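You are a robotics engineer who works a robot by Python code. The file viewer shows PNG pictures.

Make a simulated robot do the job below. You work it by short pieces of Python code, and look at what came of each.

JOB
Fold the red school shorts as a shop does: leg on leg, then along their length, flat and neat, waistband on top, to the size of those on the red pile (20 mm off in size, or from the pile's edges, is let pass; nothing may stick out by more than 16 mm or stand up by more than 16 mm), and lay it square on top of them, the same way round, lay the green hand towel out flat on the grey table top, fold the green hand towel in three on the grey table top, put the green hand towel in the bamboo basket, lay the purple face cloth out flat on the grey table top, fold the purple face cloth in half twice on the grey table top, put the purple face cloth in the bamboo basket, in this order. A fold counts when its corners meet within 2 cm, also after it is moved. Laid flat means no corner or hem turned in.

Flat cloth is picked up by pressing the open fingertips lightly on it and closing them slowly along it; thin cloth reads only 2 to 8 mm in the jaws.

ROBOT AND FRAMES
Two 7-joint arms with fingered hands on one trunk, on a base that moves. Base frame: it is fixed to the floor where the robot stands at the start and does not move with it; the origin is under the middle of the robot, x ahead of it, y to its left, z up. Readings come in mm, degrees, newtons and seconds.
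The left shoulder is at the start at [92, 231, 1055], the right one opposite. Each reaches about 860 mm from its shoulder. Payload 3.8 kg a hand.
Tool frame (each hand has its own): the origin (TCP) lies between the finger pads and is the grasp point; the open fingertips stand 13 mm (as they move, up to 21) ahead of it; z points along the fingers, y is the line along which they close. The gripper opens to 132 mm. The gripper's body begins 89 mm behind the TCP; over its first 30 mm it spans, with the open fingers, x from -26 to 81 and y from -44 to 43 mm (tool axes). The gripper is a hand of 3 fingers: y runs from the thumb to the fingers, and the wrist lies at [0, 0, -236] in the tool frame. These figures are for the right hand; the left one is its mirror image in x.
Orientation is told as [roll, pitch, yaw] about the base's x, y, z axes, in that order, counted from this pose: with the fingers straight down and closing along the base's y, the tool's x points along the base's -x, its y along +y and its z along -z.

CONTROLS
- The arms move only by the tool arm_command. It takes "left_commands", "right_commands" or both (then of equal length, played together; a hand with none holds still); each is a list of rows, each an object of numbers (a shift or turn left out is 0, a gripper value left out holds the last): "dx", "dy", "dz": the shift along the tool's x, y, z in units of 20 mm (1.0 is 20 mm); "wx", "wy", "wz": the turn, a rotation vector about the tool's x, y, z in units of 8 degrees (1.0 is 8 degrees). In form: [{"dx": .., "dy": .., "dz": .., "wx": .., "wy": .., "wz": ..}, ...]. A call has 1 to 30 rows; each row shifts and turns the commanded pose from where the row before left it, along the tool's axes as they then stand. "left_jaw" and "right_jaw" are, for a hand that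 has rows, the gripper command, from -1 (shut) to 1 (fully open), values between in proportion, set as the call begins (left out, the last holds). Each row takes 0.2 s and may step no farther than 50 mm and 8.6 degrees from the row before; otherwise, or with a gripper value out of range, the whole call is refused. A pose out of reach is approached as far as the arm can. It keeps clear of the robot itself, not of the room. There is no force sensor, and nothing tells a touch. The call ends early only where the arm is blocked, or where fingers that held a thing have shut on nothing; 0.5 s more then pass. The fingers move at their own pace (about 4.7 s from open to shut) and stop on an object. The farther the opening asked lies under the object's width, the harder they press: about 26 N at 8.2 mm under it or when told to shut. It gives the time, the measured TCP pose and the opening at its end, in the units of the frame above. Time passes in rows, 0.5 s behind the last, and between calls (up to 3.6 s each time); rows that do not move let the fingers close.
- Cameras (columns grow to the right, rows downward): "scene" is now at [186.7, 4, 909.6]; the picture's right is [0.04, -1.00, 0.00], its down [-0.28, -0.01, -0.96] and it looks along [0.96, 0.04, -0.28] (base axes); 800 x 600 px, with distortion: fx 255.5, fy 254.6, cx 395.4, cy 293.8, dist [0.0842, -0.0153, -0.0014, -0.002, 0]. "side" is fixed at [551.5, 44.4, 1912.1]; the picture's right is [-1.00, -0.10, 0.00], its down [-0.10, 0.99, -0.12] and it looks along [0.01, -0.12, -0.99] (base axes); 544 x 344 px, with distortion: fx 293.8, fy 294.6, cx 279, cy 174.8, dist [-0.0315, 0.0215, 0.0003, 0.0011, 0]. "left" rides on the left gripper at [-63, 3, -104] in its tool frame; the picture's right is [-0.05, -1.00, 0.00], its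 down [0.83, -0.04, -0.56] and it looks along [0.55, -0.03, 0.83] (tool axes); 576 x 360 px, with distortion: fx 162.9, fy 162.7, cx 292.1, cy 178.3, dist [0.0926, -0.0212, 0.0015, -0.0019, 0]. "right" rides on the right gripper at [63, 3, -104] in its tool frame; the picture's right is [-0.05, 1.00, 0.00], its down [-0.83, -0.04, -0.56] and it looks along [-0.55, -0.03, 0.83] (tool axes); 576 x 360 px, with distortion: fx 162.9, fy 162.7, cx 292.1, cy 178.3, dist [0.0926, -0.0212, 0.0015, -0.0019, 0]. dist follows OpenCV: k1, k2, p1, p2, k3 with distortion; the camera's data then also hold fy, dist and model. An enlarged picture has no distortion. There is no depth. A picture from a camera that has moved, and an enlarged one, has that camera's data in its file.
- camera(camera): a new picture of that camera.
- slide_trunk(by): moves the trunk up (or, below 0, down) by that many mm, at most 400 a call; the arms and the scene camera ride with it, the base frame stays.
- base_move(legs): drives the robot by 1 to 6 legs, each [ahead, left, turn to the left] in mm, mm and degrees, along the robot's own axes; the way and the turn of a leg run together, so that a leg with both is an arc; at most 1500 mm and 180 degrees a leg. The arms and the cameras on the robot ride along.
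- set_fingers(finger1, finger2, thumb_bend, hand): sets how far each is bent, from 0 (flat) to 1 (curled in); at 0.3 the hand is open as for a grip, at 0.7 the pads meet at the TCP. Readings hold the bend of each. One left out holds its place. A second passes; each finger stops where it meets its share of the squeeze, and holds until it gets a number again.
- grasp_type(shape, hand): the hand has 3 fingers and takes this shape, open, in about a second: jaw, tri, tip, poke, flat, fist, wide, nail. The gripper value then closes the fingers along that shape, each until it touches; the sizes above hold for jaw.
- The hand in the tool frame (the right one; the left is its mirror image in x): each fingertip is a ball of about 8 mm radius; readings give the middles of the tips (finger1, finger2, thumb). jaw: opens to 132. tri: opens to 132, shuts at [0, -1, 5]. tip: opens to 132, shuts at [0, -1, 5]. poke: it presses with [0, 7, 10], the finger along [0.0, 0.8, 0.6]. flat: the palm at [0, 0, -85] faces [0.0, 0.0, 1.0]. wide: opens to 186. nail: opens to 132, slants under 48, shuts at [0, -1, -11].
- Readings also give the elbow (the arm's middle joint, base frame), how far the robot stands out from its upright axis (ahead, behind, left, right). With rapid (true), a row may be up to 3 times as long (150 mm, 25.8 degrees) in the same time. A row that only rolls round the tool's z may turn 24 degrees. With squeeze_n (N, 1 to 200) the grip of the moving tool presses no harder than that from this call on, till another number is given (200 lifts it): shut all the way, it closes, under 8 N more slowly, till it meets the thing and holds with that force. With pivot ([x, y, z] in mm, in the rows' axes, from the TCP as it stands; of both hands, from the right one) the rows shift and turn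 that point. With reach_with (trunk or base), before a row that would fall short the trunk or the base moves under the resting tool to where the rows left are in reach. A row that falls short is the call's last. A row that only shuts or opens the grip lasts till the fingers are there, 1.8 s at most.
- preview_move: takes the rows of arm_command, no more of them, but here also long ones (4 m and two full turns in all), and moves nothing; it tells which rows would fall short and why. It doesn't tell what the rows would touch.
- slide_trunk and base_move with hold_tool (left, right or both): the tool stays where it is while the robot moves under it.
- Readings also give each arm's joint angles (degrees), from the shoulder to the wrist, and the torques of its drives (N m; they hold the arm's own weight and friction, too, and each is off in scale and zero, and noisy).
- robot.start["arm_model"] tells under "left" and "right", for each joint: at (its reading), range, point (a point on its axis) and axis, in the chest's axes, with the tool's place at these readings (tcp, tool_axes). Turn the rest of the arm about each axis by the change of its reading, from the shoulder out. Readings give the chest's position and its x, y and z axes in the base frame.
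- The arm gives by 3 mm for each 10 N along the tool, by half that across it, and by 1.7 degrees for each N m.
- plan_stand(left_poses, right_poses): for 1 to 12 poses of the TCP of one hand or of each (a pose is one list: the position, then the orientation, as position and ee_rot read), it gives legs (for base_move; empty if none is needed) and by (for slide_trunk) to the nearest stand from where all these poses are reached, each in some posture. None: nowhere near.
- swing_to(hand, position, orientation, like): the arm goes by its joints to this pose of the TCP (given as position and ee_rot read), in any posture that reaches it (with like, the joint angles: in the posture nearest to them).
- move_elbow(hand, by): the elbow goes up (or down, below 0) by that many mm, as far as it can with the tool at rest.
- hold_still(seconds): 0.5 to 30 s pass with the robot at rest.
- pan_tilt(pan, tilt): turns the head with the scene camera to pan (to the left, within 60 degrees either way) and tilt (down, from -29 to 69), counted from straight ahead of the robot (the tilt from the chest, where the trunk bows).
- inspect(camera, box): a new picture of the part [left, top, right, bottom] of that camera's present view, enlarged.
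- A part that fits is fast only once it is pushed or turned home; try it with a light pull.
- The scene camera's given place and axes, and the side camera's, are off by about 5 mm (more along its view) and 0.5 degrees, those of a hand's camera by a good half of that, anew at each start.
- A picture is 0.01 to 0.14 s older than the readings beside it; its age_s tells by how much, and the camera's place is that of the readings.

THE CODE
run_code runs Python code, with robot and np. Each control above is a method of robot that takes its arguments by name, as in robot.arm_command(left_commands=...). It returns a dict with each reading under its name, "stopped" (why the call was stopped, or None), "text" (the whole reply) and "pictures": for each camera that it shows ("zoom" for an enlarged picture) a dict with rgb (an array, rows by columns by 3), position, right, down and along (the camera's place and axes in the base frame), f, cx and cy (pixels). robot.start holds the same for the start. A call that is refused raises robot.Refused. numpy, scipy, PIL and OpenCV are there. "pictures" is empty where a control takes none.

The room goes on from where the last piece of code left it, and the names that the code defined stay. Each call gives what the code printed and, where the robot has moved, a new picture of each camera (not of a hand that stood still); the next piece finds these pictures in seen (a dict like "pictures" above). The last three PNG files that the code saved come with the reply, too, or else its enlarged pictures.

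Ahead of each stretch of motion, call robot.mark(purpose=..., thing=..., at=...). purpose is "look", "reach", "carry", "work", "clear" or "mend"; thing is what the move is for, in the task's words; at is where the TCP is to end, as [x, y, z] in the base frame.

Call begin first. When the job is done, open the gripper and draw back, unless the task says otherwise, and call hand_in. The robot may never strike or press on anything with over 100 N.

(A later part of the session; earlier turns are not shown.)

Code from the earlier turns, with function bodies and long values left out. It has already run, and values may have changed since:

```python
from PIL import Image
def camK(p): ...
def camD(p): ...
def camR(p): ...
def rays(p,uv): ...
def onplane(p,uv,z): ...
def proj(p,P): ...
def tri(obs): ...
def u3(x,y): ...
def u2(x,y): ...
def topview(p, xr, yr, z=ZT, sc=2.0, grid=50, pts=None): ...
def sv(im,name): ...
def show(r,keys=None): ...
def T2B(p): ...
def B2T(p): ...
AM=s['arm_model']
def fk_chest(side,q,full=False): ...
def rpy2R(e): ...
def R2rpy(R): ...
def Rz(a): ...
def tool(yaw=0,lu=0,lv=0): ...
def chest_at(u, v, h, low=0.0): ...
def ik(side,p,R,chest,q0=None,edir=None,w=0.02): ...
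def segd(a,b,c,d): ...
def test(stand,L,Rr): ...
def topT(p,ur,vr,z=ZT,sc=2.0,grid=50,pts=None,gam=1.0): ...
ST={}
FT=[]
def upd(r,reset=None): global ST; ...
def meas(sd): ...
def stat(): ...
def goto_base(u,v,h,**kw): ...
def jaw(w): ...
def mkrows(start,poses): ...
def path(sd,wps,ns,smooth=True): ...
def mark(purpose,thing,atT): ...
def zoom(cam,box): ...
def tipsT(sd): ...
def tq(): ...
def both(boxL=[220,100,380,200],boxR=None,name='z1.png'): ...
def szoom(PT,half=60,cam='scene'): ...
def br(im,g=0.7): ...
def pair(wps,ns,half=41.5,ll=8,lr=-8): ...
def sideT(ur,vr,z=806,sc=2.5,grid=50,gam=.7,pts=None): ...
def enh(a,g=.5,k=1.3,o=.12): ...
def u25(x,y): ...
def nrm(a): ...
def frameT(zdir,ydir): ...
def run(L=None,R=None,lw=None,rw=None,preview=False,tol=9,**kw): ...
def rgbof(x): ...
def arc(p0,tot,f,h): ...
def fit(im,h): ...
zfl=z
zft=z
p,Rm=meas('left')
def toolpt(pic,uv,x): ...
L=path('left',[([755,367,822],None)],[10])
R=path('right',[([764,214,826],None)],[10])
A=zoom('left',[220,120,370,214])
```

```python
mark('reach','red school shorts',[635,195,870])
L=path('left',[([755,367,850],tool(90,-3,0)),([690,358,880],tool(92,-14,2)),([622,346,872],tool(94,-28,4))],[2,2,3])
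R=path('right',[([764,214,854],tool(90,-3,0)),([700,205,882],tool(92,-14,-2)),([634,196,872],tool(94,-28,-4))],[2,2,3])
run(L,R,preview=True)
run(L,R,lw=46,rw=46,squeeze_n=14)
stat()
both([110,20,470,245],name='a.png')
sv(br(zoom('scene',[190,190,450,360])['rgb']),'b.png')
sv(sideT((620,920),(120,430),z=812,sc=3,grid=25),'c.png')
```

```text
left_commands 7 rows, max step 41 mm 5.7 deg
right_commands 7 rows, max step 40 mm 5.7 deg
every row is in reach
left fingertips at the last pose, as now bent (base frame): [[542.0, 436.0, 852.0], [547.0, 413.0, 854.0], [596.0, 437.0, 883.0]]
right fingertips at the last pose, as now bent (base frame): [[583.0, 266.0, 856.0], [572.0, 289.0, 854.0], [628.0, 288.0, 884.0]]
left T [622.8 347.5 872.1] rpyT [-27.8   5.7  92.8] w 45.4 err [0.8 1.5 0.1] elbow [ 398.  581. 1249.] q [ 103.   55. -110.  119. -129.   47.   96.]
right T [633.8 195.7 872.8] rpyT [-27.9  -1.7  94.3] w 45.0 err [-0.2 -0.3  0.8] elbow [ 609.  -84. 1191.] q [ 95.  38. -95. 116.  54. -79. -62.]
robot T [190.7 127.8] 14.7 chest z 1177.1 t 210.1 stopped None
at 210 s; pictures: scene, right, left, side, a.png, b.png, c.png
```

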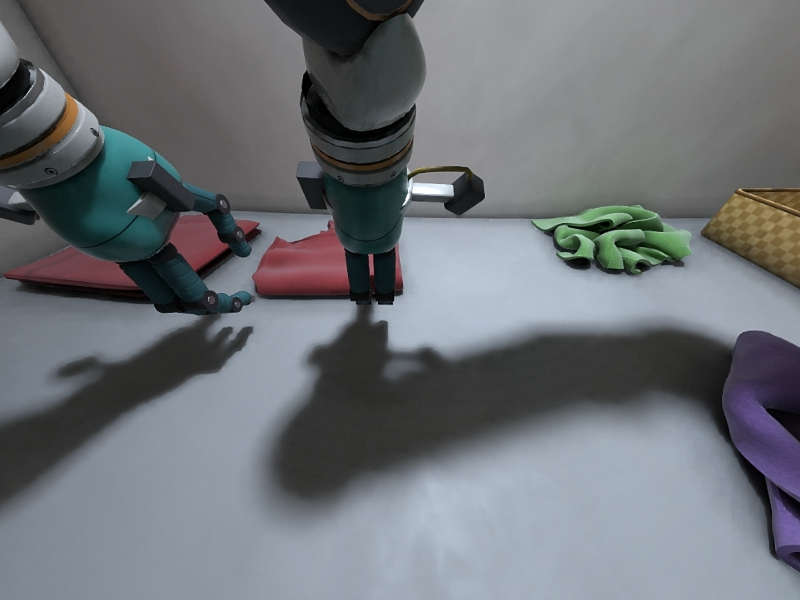

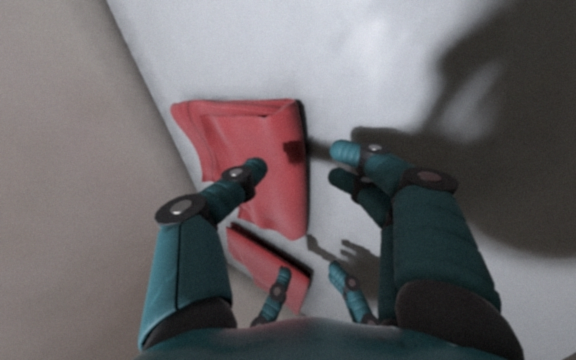

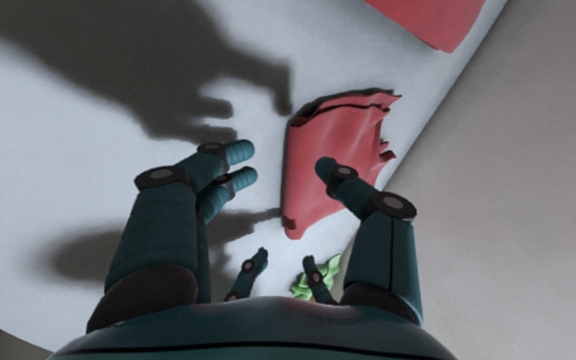

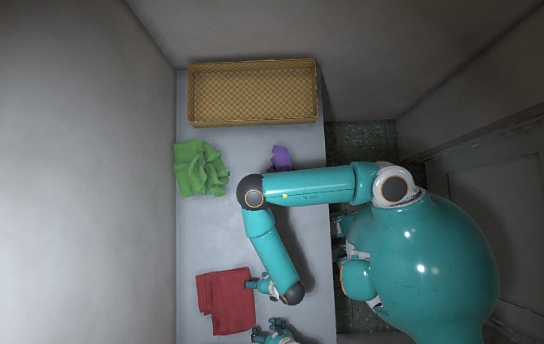

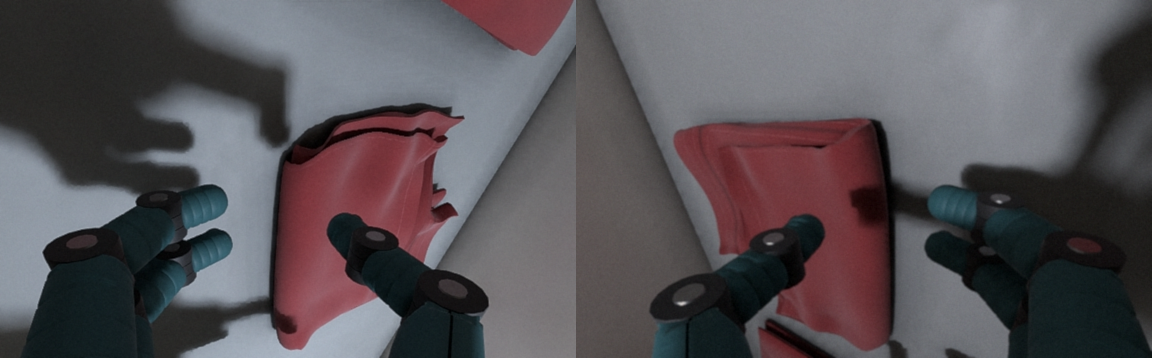

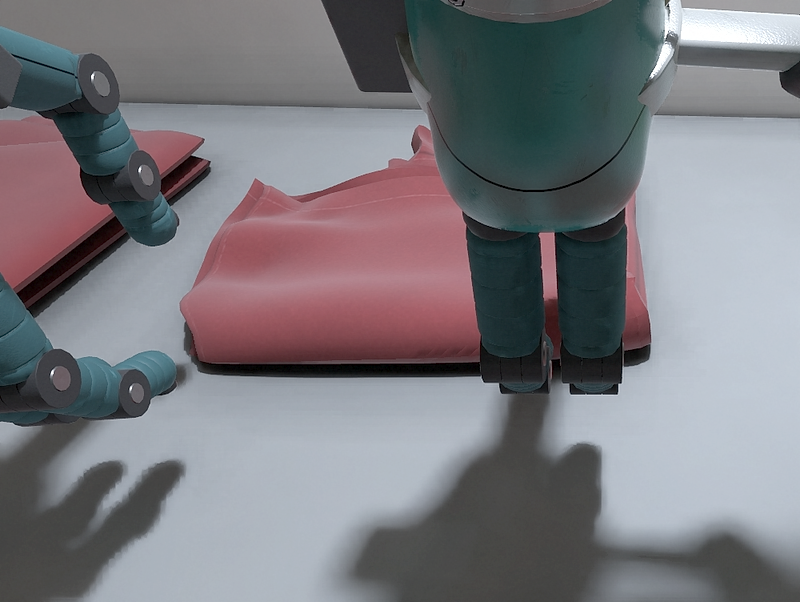

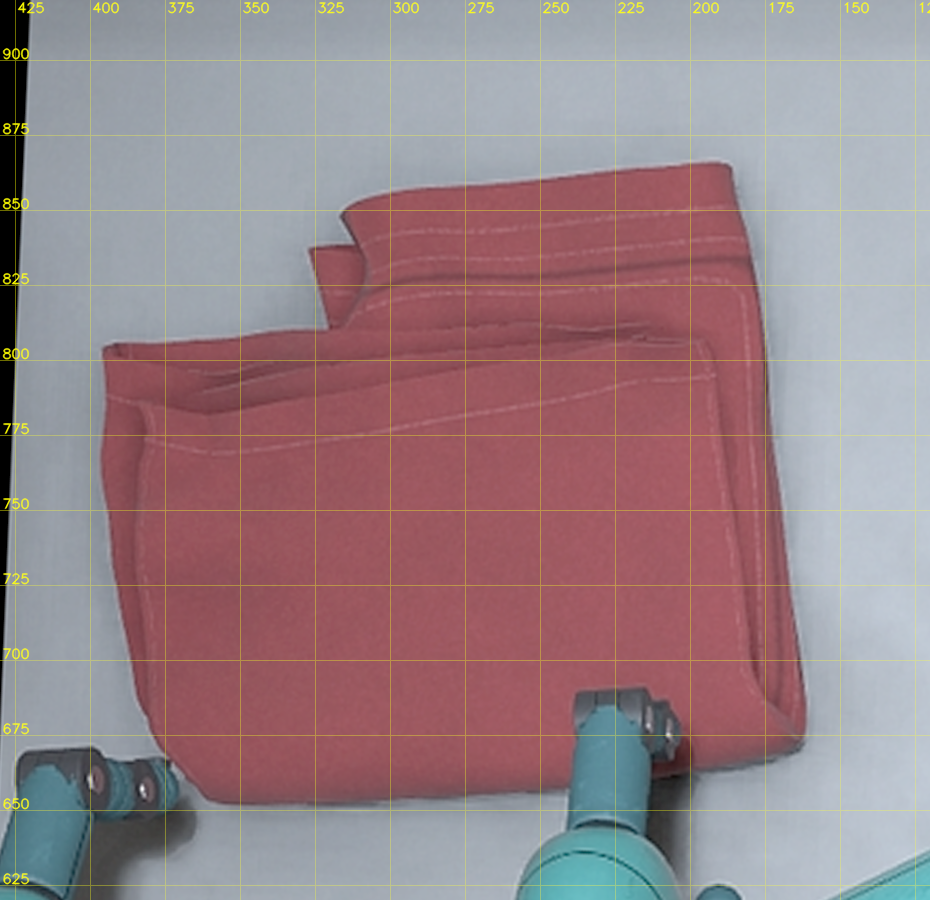

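```python
e_=np.array([np.cos(np.radians(-5.5)),np.sin(np.radians(-5.5)),0]); w_=np.array([-e_[1],e_[0],0])
C0=np.array([638,463,0.])
def poses(d,z,lv,lu=-8):
    pr_=C0+27*e_+d*w_+[0,0,z]; pl_=C0+175*e_+d*w_+[0,0,z]
    return (pl_,tool(-5.5,lu,lv)),(pr_,tool(-5.5,lu,lv))
def wrist(p,R): return np.array(p)-236*B2T(R[:,2])
def shoulders(u,v,h):
    c,s=np.cos(np.radians(h)),np.sin(np.radians(h))
    return [np.array([u+35*c-sg*235*s,v+35*s+sg*235*c,1197]) for sg in(1,-1)]
keys=[(228,1040,-45),(120,935,-40),(16,842,-35)]
res=[]
for v in range(160,380,20):
  for h in range(-15,35,5):
    sl,sr=shoulders(232,v,h); d=[]
    for k in keys:
        a,b=poses(*k); d+= [np.linalg.norm(wrist(*a)-sl),np.linalg.norm(wrist(*b)-sr)]
    res.append((max(d),v,h,np.round(d),sl[1].round()))
for x in sorted(res,key=lambda x:x[0])[:25]: print(x)
print({k:v for k,v in ST.items() if 'stand' in k or 'out' in k})
sl,sr=shoulders(190.6,127.8,14.7); print(np.linalg.norm(wrist([755,367,822],tool(90,0,0))-sl))
```

```text
(np.float64(584.8101556580693), 360, -5, array([524., 572., 542., 510., 585., 475.]), np.float64(591.0))
(np.float64(586.2555062355306), 340, -5, array([521., 586., 536., 522., 576., 485.]), np.float64(571.0))
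(np.float64(587.2478813526706), 320, 0, array([540., 585., 551., 518., 587., 478.]), np.float64(555.0))
(np.float64(587.4544566361789), 360, -10, array([503., 587., 522., 527., 565., 493.]), np.float64(585.0))
(np.float64(595.2902427244111), 340, 0, array([542., 570., 557., 505., 595., 468.]), np.float64(575.0))
(np.float64(598.9534082474744), 300, 5, array([559., 584., 567., 515., 599., 472.]), np.float64(537.0))
(np.float64(599.7558665954022), 280, 5, array([558., 600., 563., 529., 592., 483.]), np.float64(517.0))
(np.float64(600.2245919292089), 300, 0, array([538., 600., 546., 532., 580., 489.]), np.float64(535.0))
(np.float64(600.686101935387), 320, -5, array([519., 601., 531., 535., 568., 495.]), np.float64(551.0))
(np.float64(601.2030149738933), 340, -10, array([501., 601., 516., 539., 557., 502.]), np.float64(565.0))
(np.float64(601.8429925079259), 360, -15, array([483., 602., 502., 543., 546., 509.]), np.float64(578.0))
(np.float64(603.888128723008), 360, 0, array([545., 556., 563., 493., 604., 458.]), np.float64(595.0))
(np.float64(605.2588298406216), 260, 10, array([579., 599., 580., 526., 605., 478.]), np.float64(498.0))
(np.float64(606.2522844351704), 320, 5, array([560., 569., 571., 501., 606., 460.]), np.float64(557.0))
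(np.float64(611.1865102869787), 280, 10, array([579., 583., 583., 512., 611., 466.]), np.float64(518.0))
(np.float64(614.1160147028083), 340, 5, array([563., 554., 577., 488., 614., 450.]), np.float64(577.0))
(np.float64(615.2227753636067), 340, -15, array([481., 615., 495., 554., 537., 518.]), np.float64(558.0))
(np.float64(615.2945569446317), 320, -10, array([499., 615., 510., 551., 548., 512.]), np.float64(545.0))
(np.float64(615.3514694445981), 220, 15, array([602., 615., 596., 539., 614., 487.]), np.float64(456.0))
(np.float64(615.4283610016539), 300, -5, array([518., 615., 526., 548., 560., 506.]), np.float64(531.0))
(np.float64(615.5579477364646), 280, 0, array([538., 616., 542., 546., 573., 501.]), np.float64(515.0))
(np.float64(615.5690542978989), 240, 10, array([580., 616., 577., 541., 600., 491.]), np.float64(478.0))
(np.float64(615.6227236731604), 260, 5, array([558., 616., 560., 544., 586., 496.]), np.float64(497.0))
(np.float64(617.7051477958651), 300, 10, array([580., 567., 587., 497., 618., 454.]), np.float64(538.0))
(np.float64(618.8393098219087), 240, 15, array([600., 599., 598., 524., 619., 474.]), np.float64(476.0))
{'stands out': [520.0, 280.0, 460.0, 380.0], "left joints allow a turn about the tool's z of": [310.0, -150.0], "right joints allow a turn about the tool's z of": [280.0, -150.0], 'right hand out of reach, approached as far as the arm can': 'row 2 (row 2: the arm is stretched; short by 8.0 mm and 4.0 degrees)'}
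606.3340788750453
at 210 s; pictures: none, as the robot has not moved
```

```python
mark('reach','red school shorts',[640,192,835])
r=goto_base(226,240,10,hold_tool='both')
print(r['text'][:200]); stat()
r=robot.pan_tilt(pan=12,tilt=40); upd(r)
a=topT(zoom('left',[250,70,440,230]),(600,760),(290,410),z=812,sc=5,grid=10,gam=.7)
b=topT(zoom('right',[170,70,360,230]),(600,760),(130,250),z=812,sc=5,grid=10,gam=.7)
sv(np.hstack([a,b]),'a.png')
```

```text
time_s: 213.2
left_position: [567.5, 428.9, 872.0]
left_ee_rot: [-27.9, 5.6, 100.6]
left_width: 45.4
left_shape: jaw
left_bend: [0.56, 0.56, 0.56]
left_fingertips: [[-12.1, 30.6, 4.9], [12.4, 30.6, 4.
left T [621.7 345.7 872. ] rpyT [-27.9   5.6  92.6] w 45.4 err [0. 0. 0.] elbow [ 507.  621. 1228.] q [ 101.   42. -105.  126. -133.   64.  115.]
right T [632.4 194.1 873.1] rpyT [-28.1  -1.6  94. ] w 45.0 err [0. 0. 0.] elbow [ 611.  -80. 1199.] q [ 93.  51. -99. 134.  46. -79. -61.]
robot T [228.9 240.4] 9.9 chest z 1177.2 t 213.2 stopped None
at 214 s; pictures: scene, side, a.png
```

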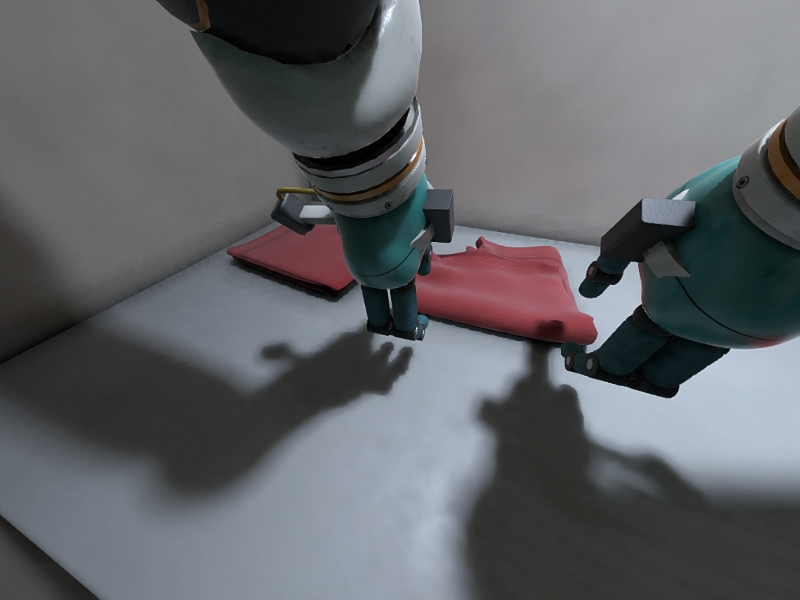

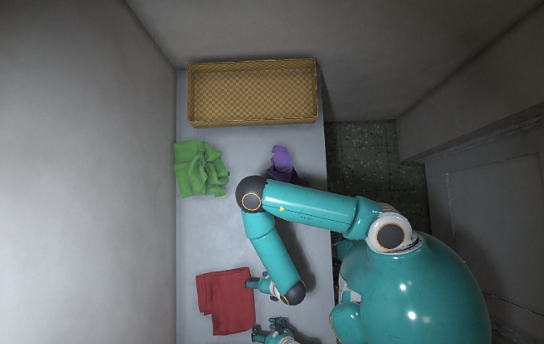

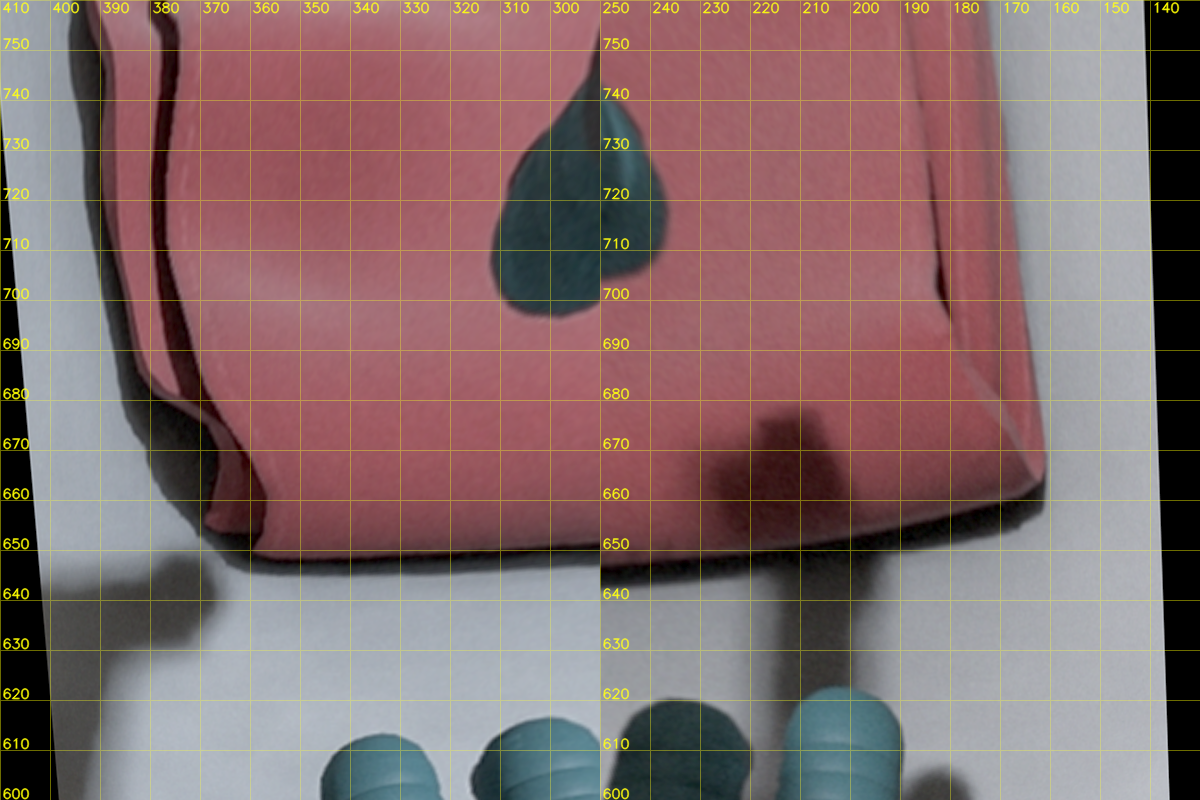

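```python
mark('reach','red school shorts',[681,190,833])
L=path('left',[([640,322,846],tool(93,-35,0)),([647,319,833],None)],[2,2])
R=path('right',[([644,205,846],tool(97,-35,0)),([650,208,832.5],None)],[2,2])
run(L,R); stat()
L=path('left',[([675,337,833],None)],[4]); R=path('right',[([681,191,832.5],None)],[4])
run(L,R); stat()
a=enh(zoom('left',[215,105,375,205])['rgb']); b=enh(zoom('right',[225,105,385,205])['rgb'])
sv(np.hstack([a,b]),'a.png')
sv(enh(zoom('scene',[340,240,620,400])['rgb']),'b.png')
```

```text
left T [647.2 319.4 833. ] rpyT [-35.1   1.8  92.6] w 45.4 err [0.2 0.4 0. ] elbow [ 529.  571. 1186.] q [  97.   31. -107.  118. -143.   71.  120.]
right T [649.9 208.3 832.5] rpyT [-34.8   3.8  95.6] w 45.0 err [-0.1  0.3  0. ] elbow [ 619.  -37. 1163.] q [  90.   41. -104.  126.   37.  -84.  -59.]
robot T [228.9 240.5] 9.9 chest z 1177.6 t 215.7 stopped None
left T [675.3 337.1 833.3] rpyT [-35.1   1.9  92.6] w 45.0 err [0.3 0.1 0.3] elbow [ 524.  588. 1190.] q [  97.   34. -107.  114. -142.   66.  115.]
right T [681.5 190.7 832.2] rpyT [-34.9   3.7  95.6] w 45.0 err [ 0.5 -0.3 -0.3] elbow [ 615.  -60. 1174.] q [  90.   46. -105.  124.   36.  -79.  -64.]
robot T [229.  240.5] 9.9 chest z 1177.5 t 216.8 stopped None
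at 217 s; pictures: scene, right, left, side, a.png, b.png
```

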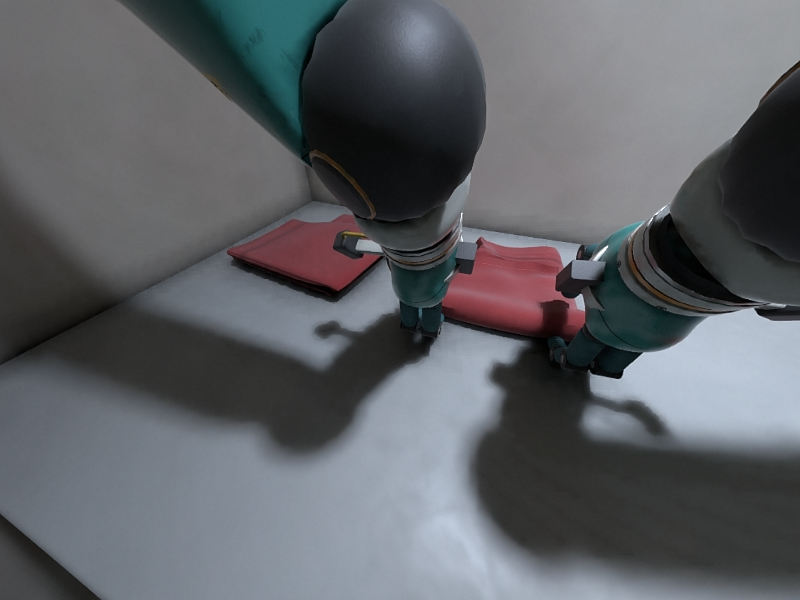

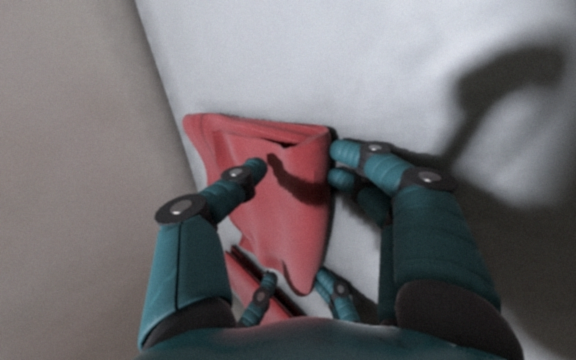

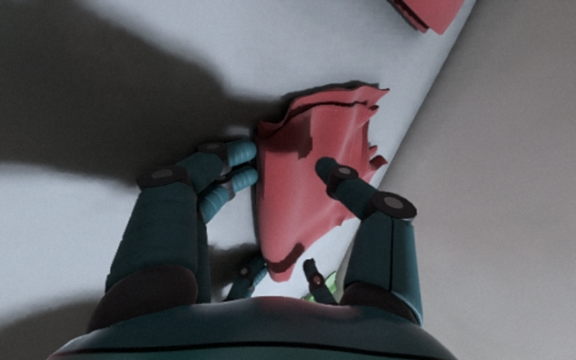

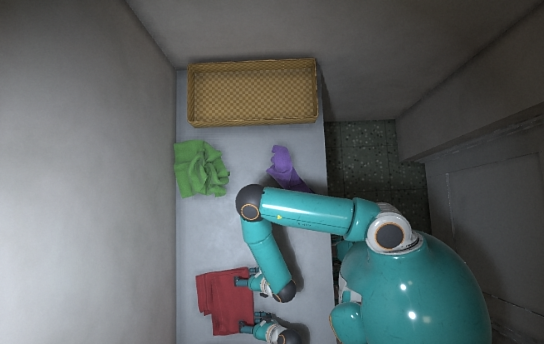

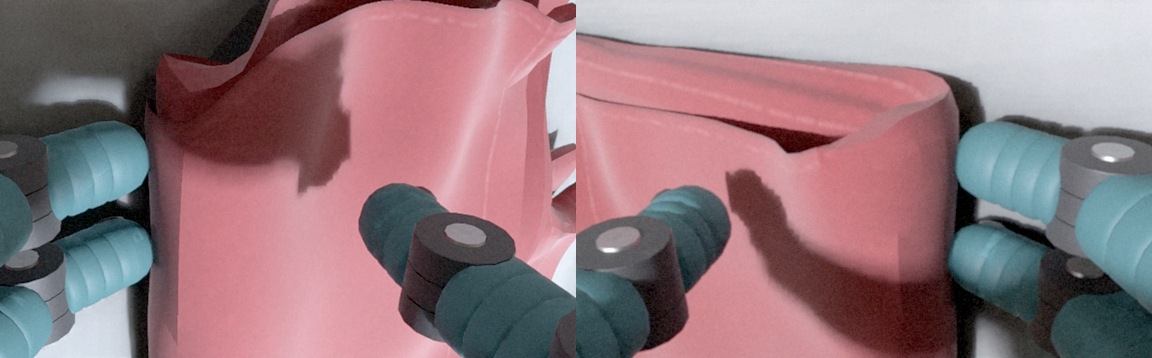

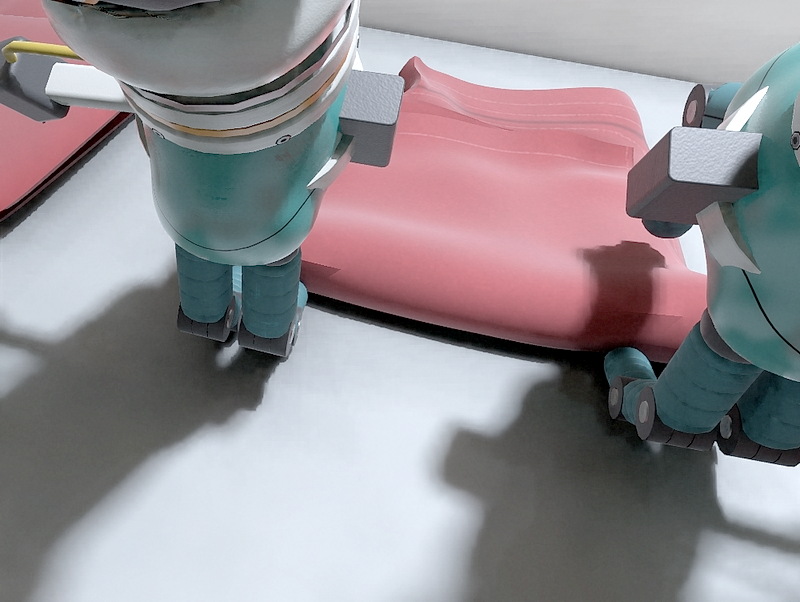

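```python
sv(sideT((620,920),(120,430),z=812,sc=3,grid=25),'c.png')
A=zoom('left',[215,110,311,190]); B=zoom('right',[290,110,386,190])
sv(np.hstack([fit(enh(A['rgb']),620),fit(enh(B['rgb']),620)]),'a.png')
sv(enh(zoom('scene',[520,320,600,380])['rgb']),'b.png')
print(tipsT('left').round(1), tipsT('right').round(1))
```

```text
[[653.2 347.1 811.5]
 [653.6 323.  812.2]
 [704.  338.5 849. ]] [[659.6 175.1 811.3]
 [658.4 199.2 809.6]
 [709.7 194.3 847.2]]
at 217 s; pictures: c.png, a.png, b.png
```

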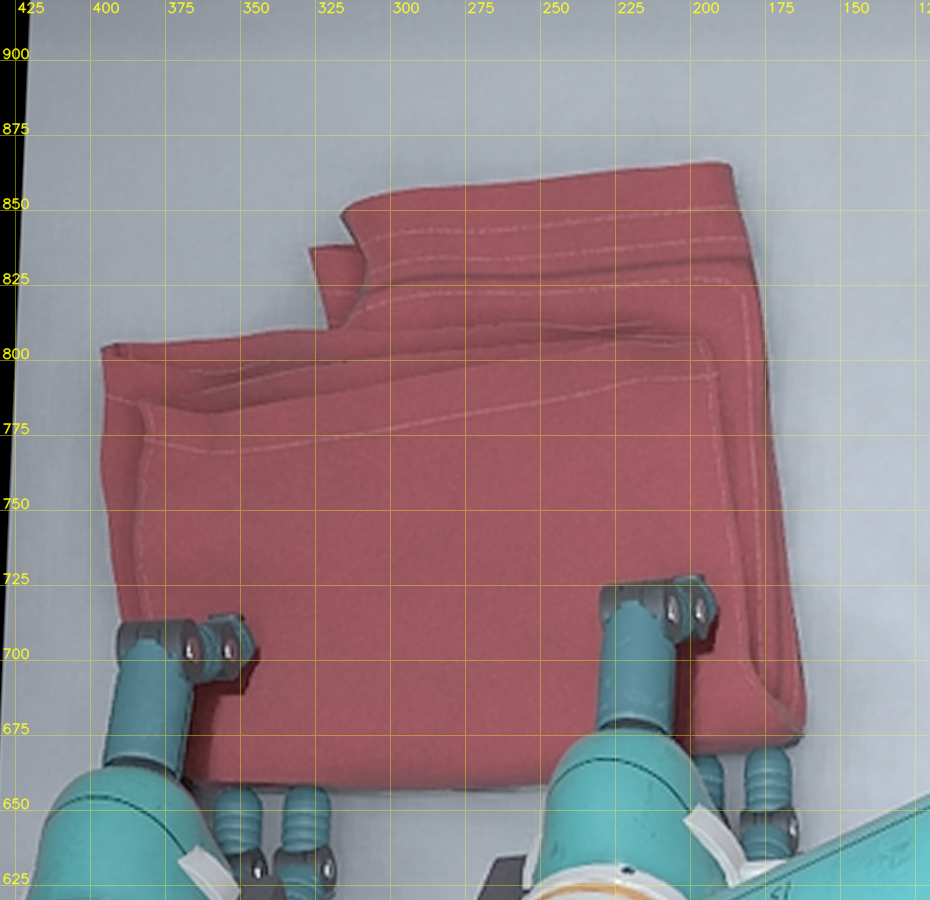

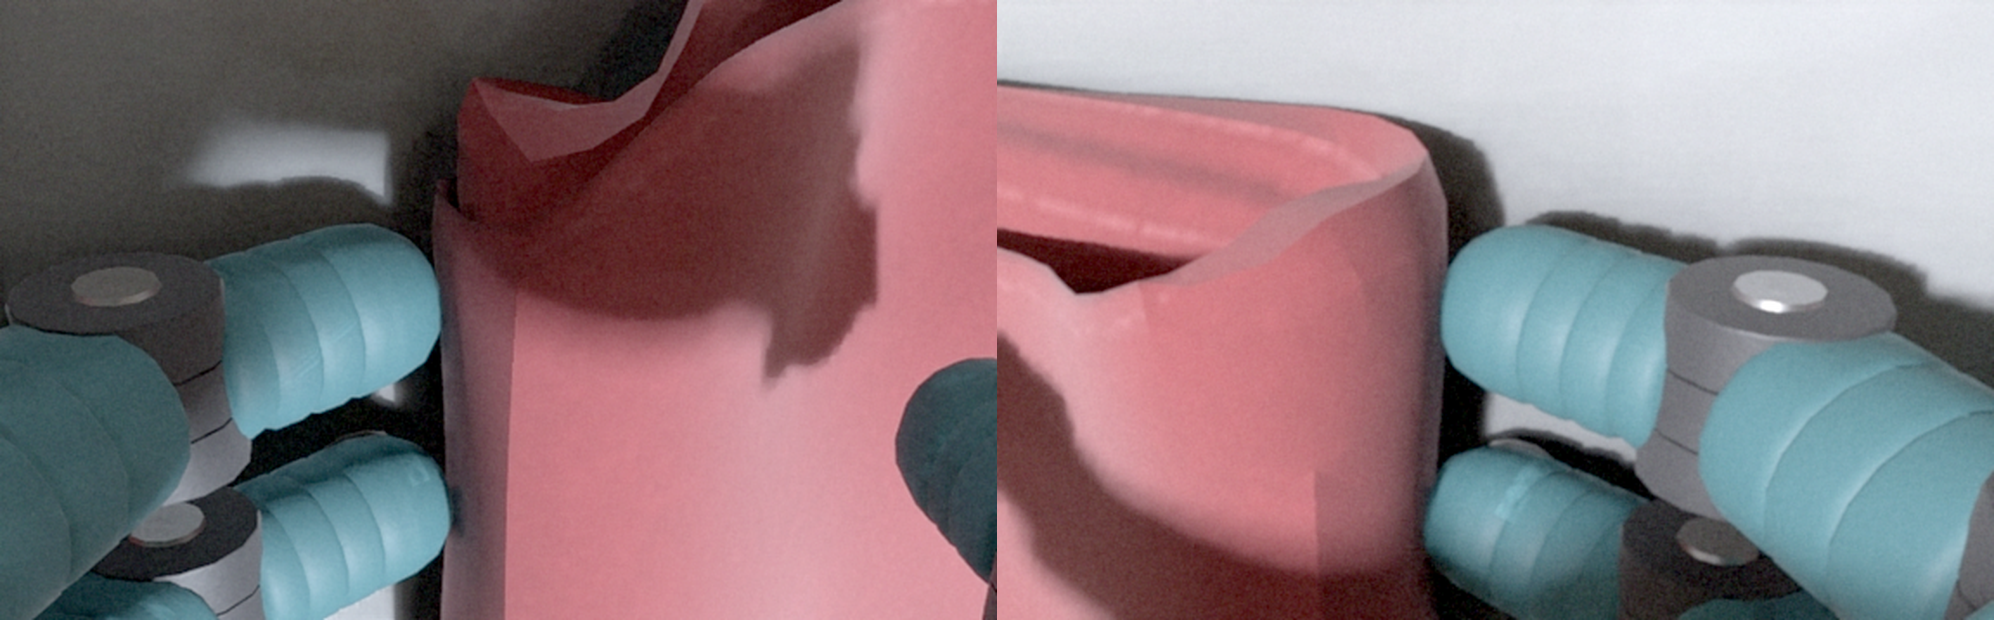

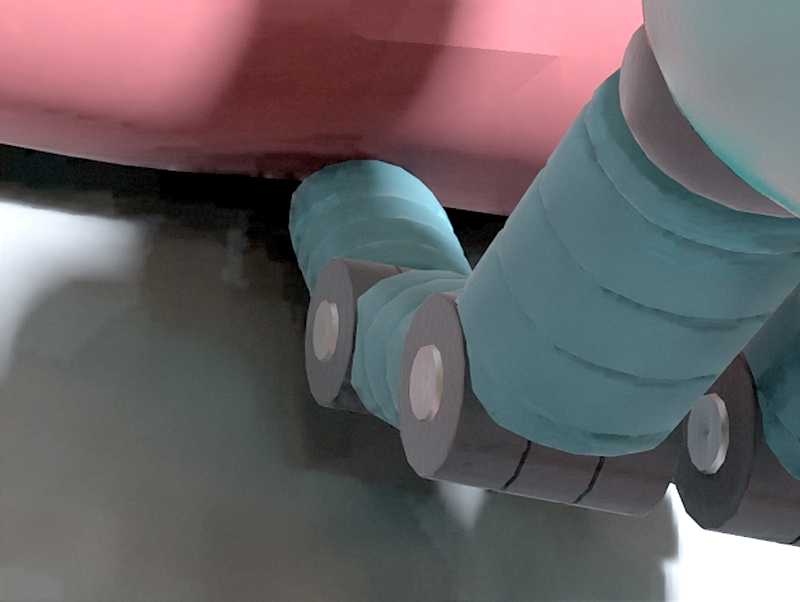

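```python
L=path('left',[([677,333,830.3],None),([686,324,830.3],None),([696,338,830.3],None)],[1,2,2],smooth=False)
R=path('right',[([683,195,830.5],None),([691,205,830.5],None),([702,192,830.5],None)],[1,2,2],smooth=False)
run(L,R); stat()
a=enh(zoom('left',[215,105,375,205])['rgb']); b=enh(zoom('right',[225,105,385,205])['rgb'])
sv(np.hstack([a,b]),'a.png')
sv(sideT((620,920),(120,430),z=812,sc=3,grid=25),'c.png')
```

```text
left T [695.6 336.1 834. ] rpyT [-34.7   1.9  92.5] w 44.6 err [-0.4 -1.9  3.7] elbow [ 525.  582. 1194.] q [  98.   34. -107.  110. -139.   62.  112.]
right T [702.4 191.6 831. ] rpyT [-34.9   3.7  95.6] w 45.0 err [ 0.4 -0.4  0.5] elbow [ 615.  -62. 1176.] q [  90.   46. -104.  120.   37.  -76.  -67.]
robot T [229.  240.5] 9.9 chest z 1177.2 t 218.3 stopped None
at 218 s; pictures: scene, right, left, side, a.png, c.png
```

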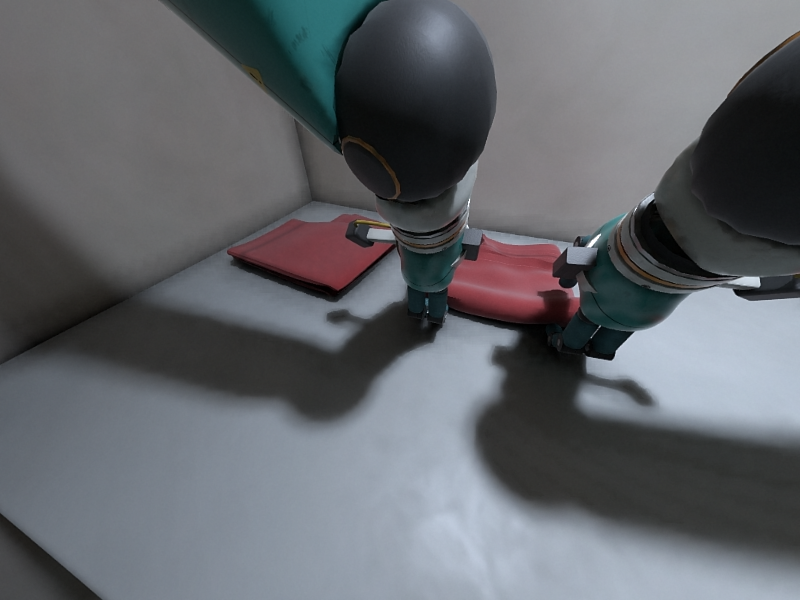

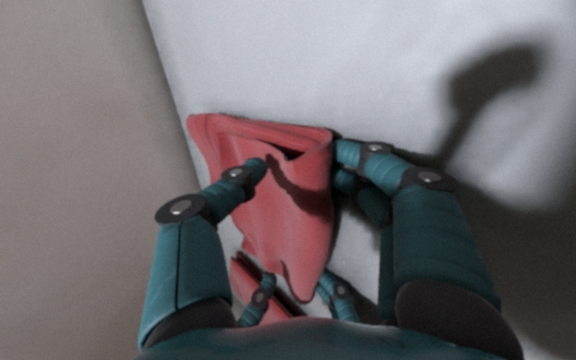

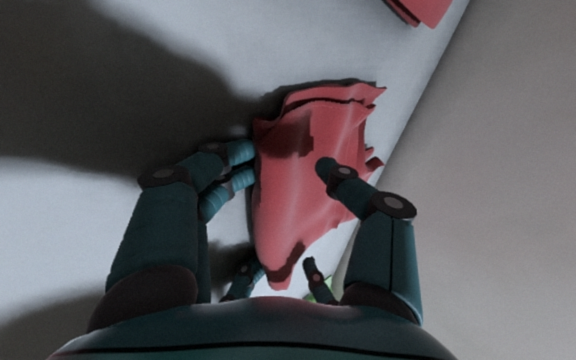

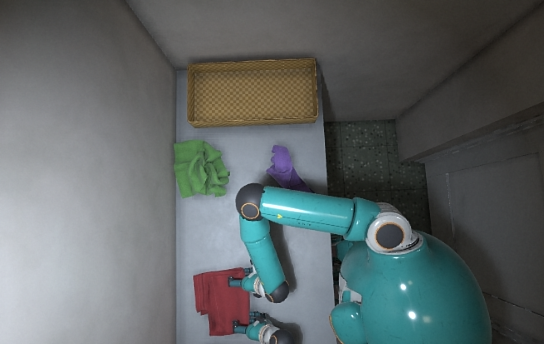

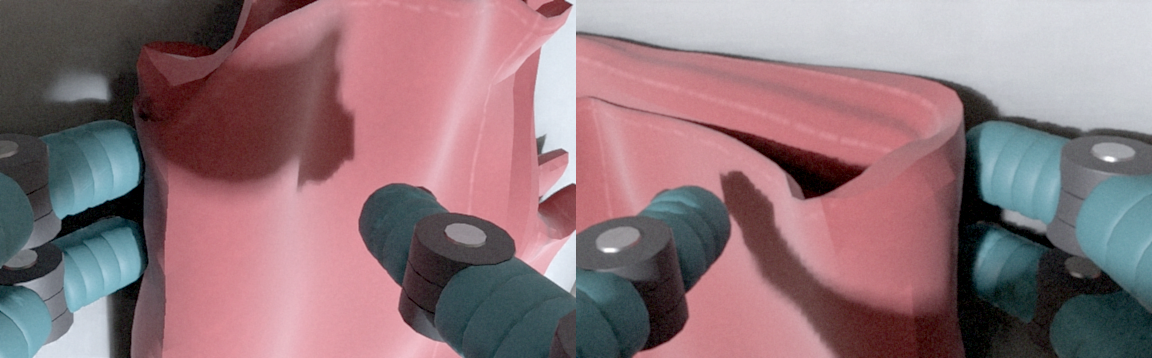

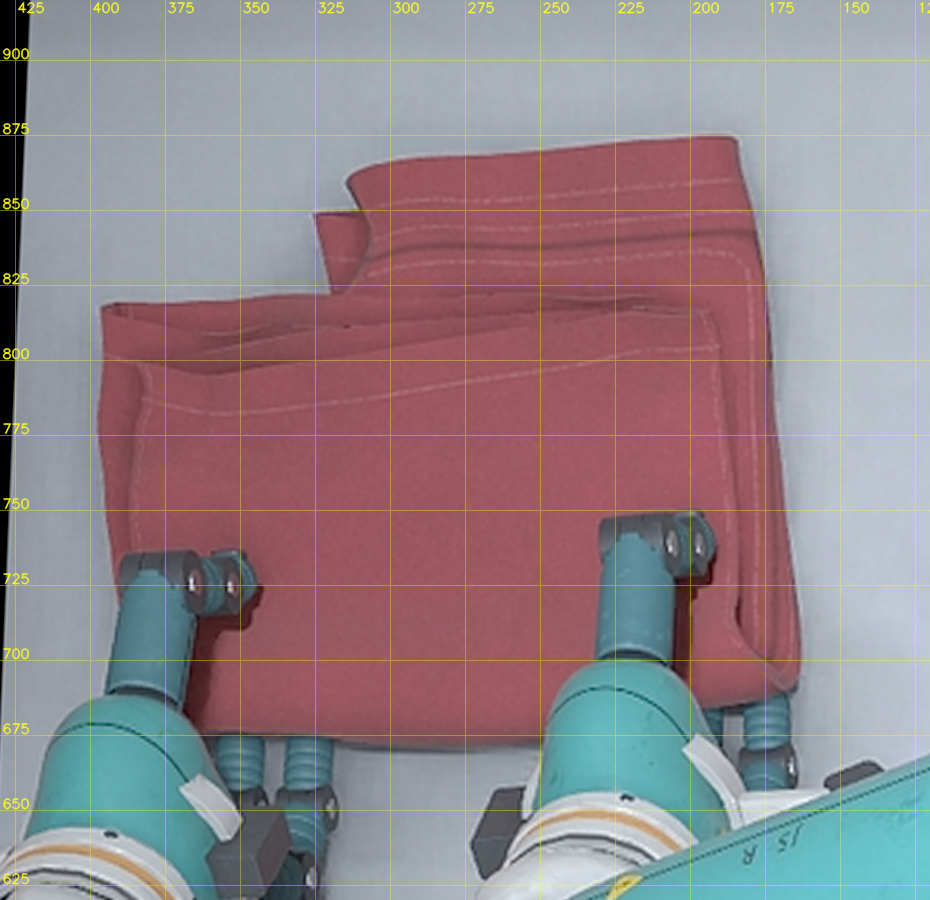

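```python
L=path('left',[([686,337.5,830],None)],[8]); R=path('right',[([692,191,828],None)],[8])
run(L,R,lw=4,rw=4,squeeze_n=12); stat()
a=enh(zoom('left',[215,105,375,205])['rgb']); b=enh(zoom('right',[225,105,385,205])['rgb'])
sv(np.hstack([a,b]),'a.png')
sv(sideT((620,920),(120,430),z=812,sc=3,grid=25),'c.png')
print(tipsT('left').round(1), tipsT('right').round(1))
```

```text
left T [686.8 337.8 830.5] rpyT [-35.    1.7  92.5] w 6.0 err [0.8 0.3 0.5] elbow [ 525.  585. 1190.] q [  97.   34. -108.  112. -141.   64.  114.]
right T [693.  191.5 828.7] rpyT [-34.9   3.7  95.6] w 4.3 err [1.  0.5 0.7] elbow [ 616.  -61. 1172.] q [  90.   46. -104.  122.   36.  -77.  -65.]
robot T [229.  240.5] 9.9 chest z 1177.2 t 220.4 stopped None
[[680.1 348.5 820.2]
 [681.4 325.  821. ]
 [698.8 338.8 834.5]] [[687.2 177.8 818.9]
 [684.3 201.8 817.1]
 [702.3 192.5 830.5]]
at 220 s; pictures: scene, right, left, side, a.png, c.png
```

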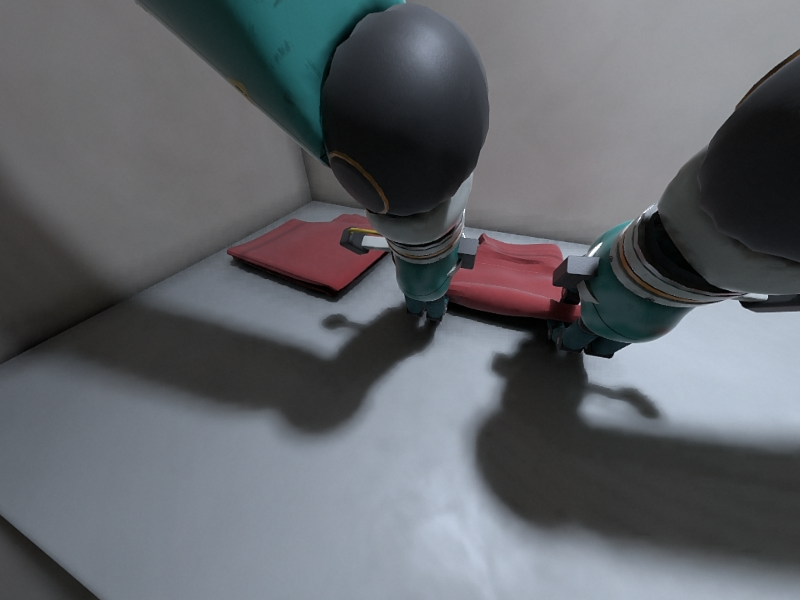

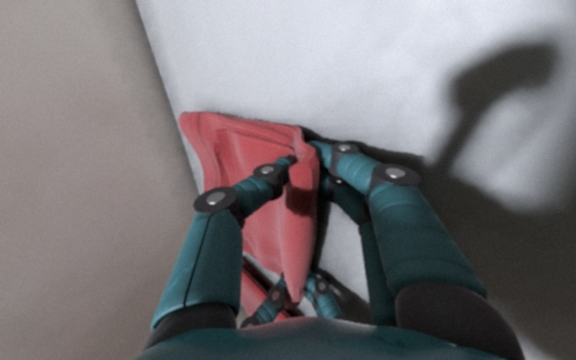

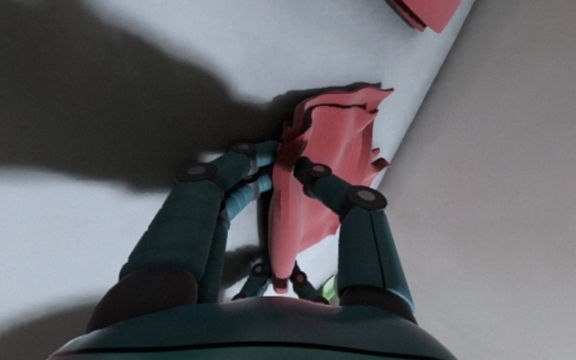

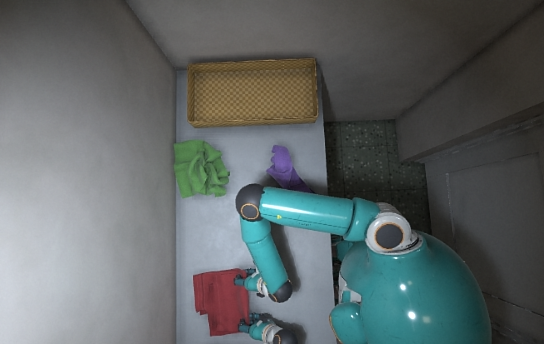

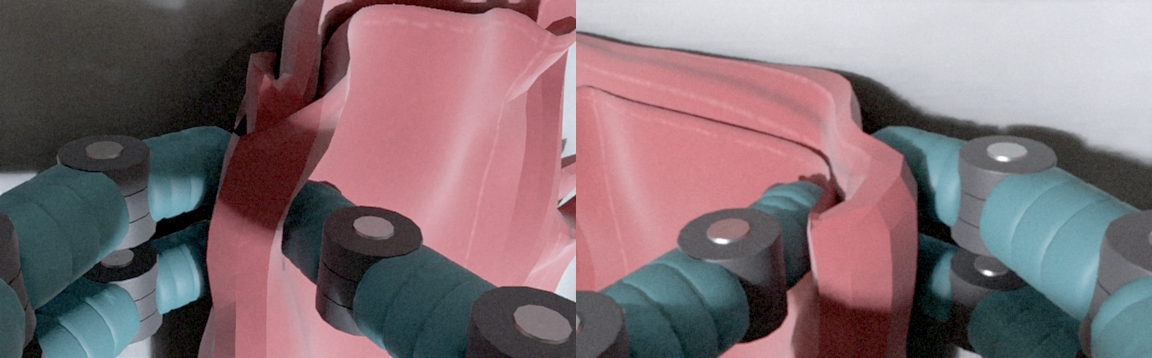

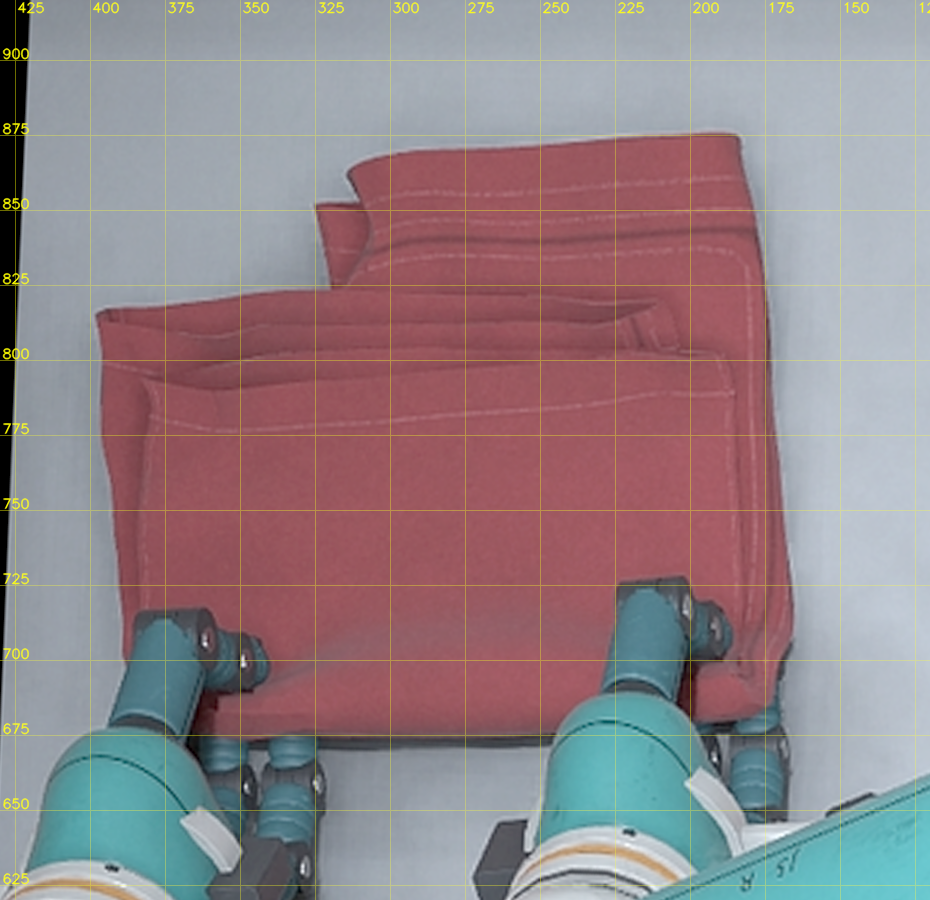

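```python
HALF=73.2
def fold_pair(wps,ns,half=None):
    half=half or HALF
    Lw=[];Rw=[]
    for (u,v,z,ph,bl,br_,al) in wps:
        d=np.array([np.cos(np.radians(ph)),np.sin(np.radians(ph)),0])*half; M=np.array([u,v,z],float)
        Lw.append((M+d,Rz(ph-90)@tool(90,bl,-al))); Rw.append((M-d,Rz(ph-88)@Rz(0)@tool(90,br_,-al)))
    return path('left',Lw,ns),path('right',Rw,ns)
W=[(716,265,882,92.4,-28,-28,0),(735,268,960,92,-17,-17,0),(740,275,1050,90,-5,-5,2),(738,385,1062,50,10,20,7),(742,525,1062,10,22,42,8),(759,680,1052,-5.5,28,57,8),(749,570,935,-5.5,28,50,8),(739,470,845,-5.5,30,45,8)]
L,R=fold_pair(W,[2,2,2,4,4,4,4,4])
run(L,R,preview=True)
mark('carry','red school shorts',[666,477,845])
L,R=fold_pair(W[:3],[3,3,4])
run(L,R); stat()
both([150,40,440,220],name='a.png')
```

```text
left_commands 26 rows, max step 54 mm 10.6 deg
right_commands 26 rows, max step 58 mm 11.6 deg
every row is in reach
left fingertips at the last pose, as now bent (base frame): [[752.0, 583.0, 847.0], [728.0, 583.0, 844.0], [741.0, 563.0, 836.0]]
right fingertips at the last pose, as now bent (base frame): [[581.0, 577.0, 849.0], [605.0, 578.0, 852.0], [595.0, 562.0, 836.0]]
left T [ 741.   348.1 1049.4] rpyT [-5.1 -1.9 90.1] w 4.7 err [ 1.  -0.1 -0.6] elbow [ 514.  556. 1305.] q [116.  35. -90.  76. -72.  82.  52.]
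right T [ 740.9  201.8 1050.2] rpyT [-5.  -2.2 92.3] w 4.7 err [ 0.9 -0.   0.2] elbow [ 593.  -78. 1298.] q [ 110.   56.  -86.   94.  104.  -82. -112.]
robot T [229.  240.5] 9.9 chest z 1176.9 t 223.0 stopped None
at 224 s; pictures: scene, right, left, side, a.png
```

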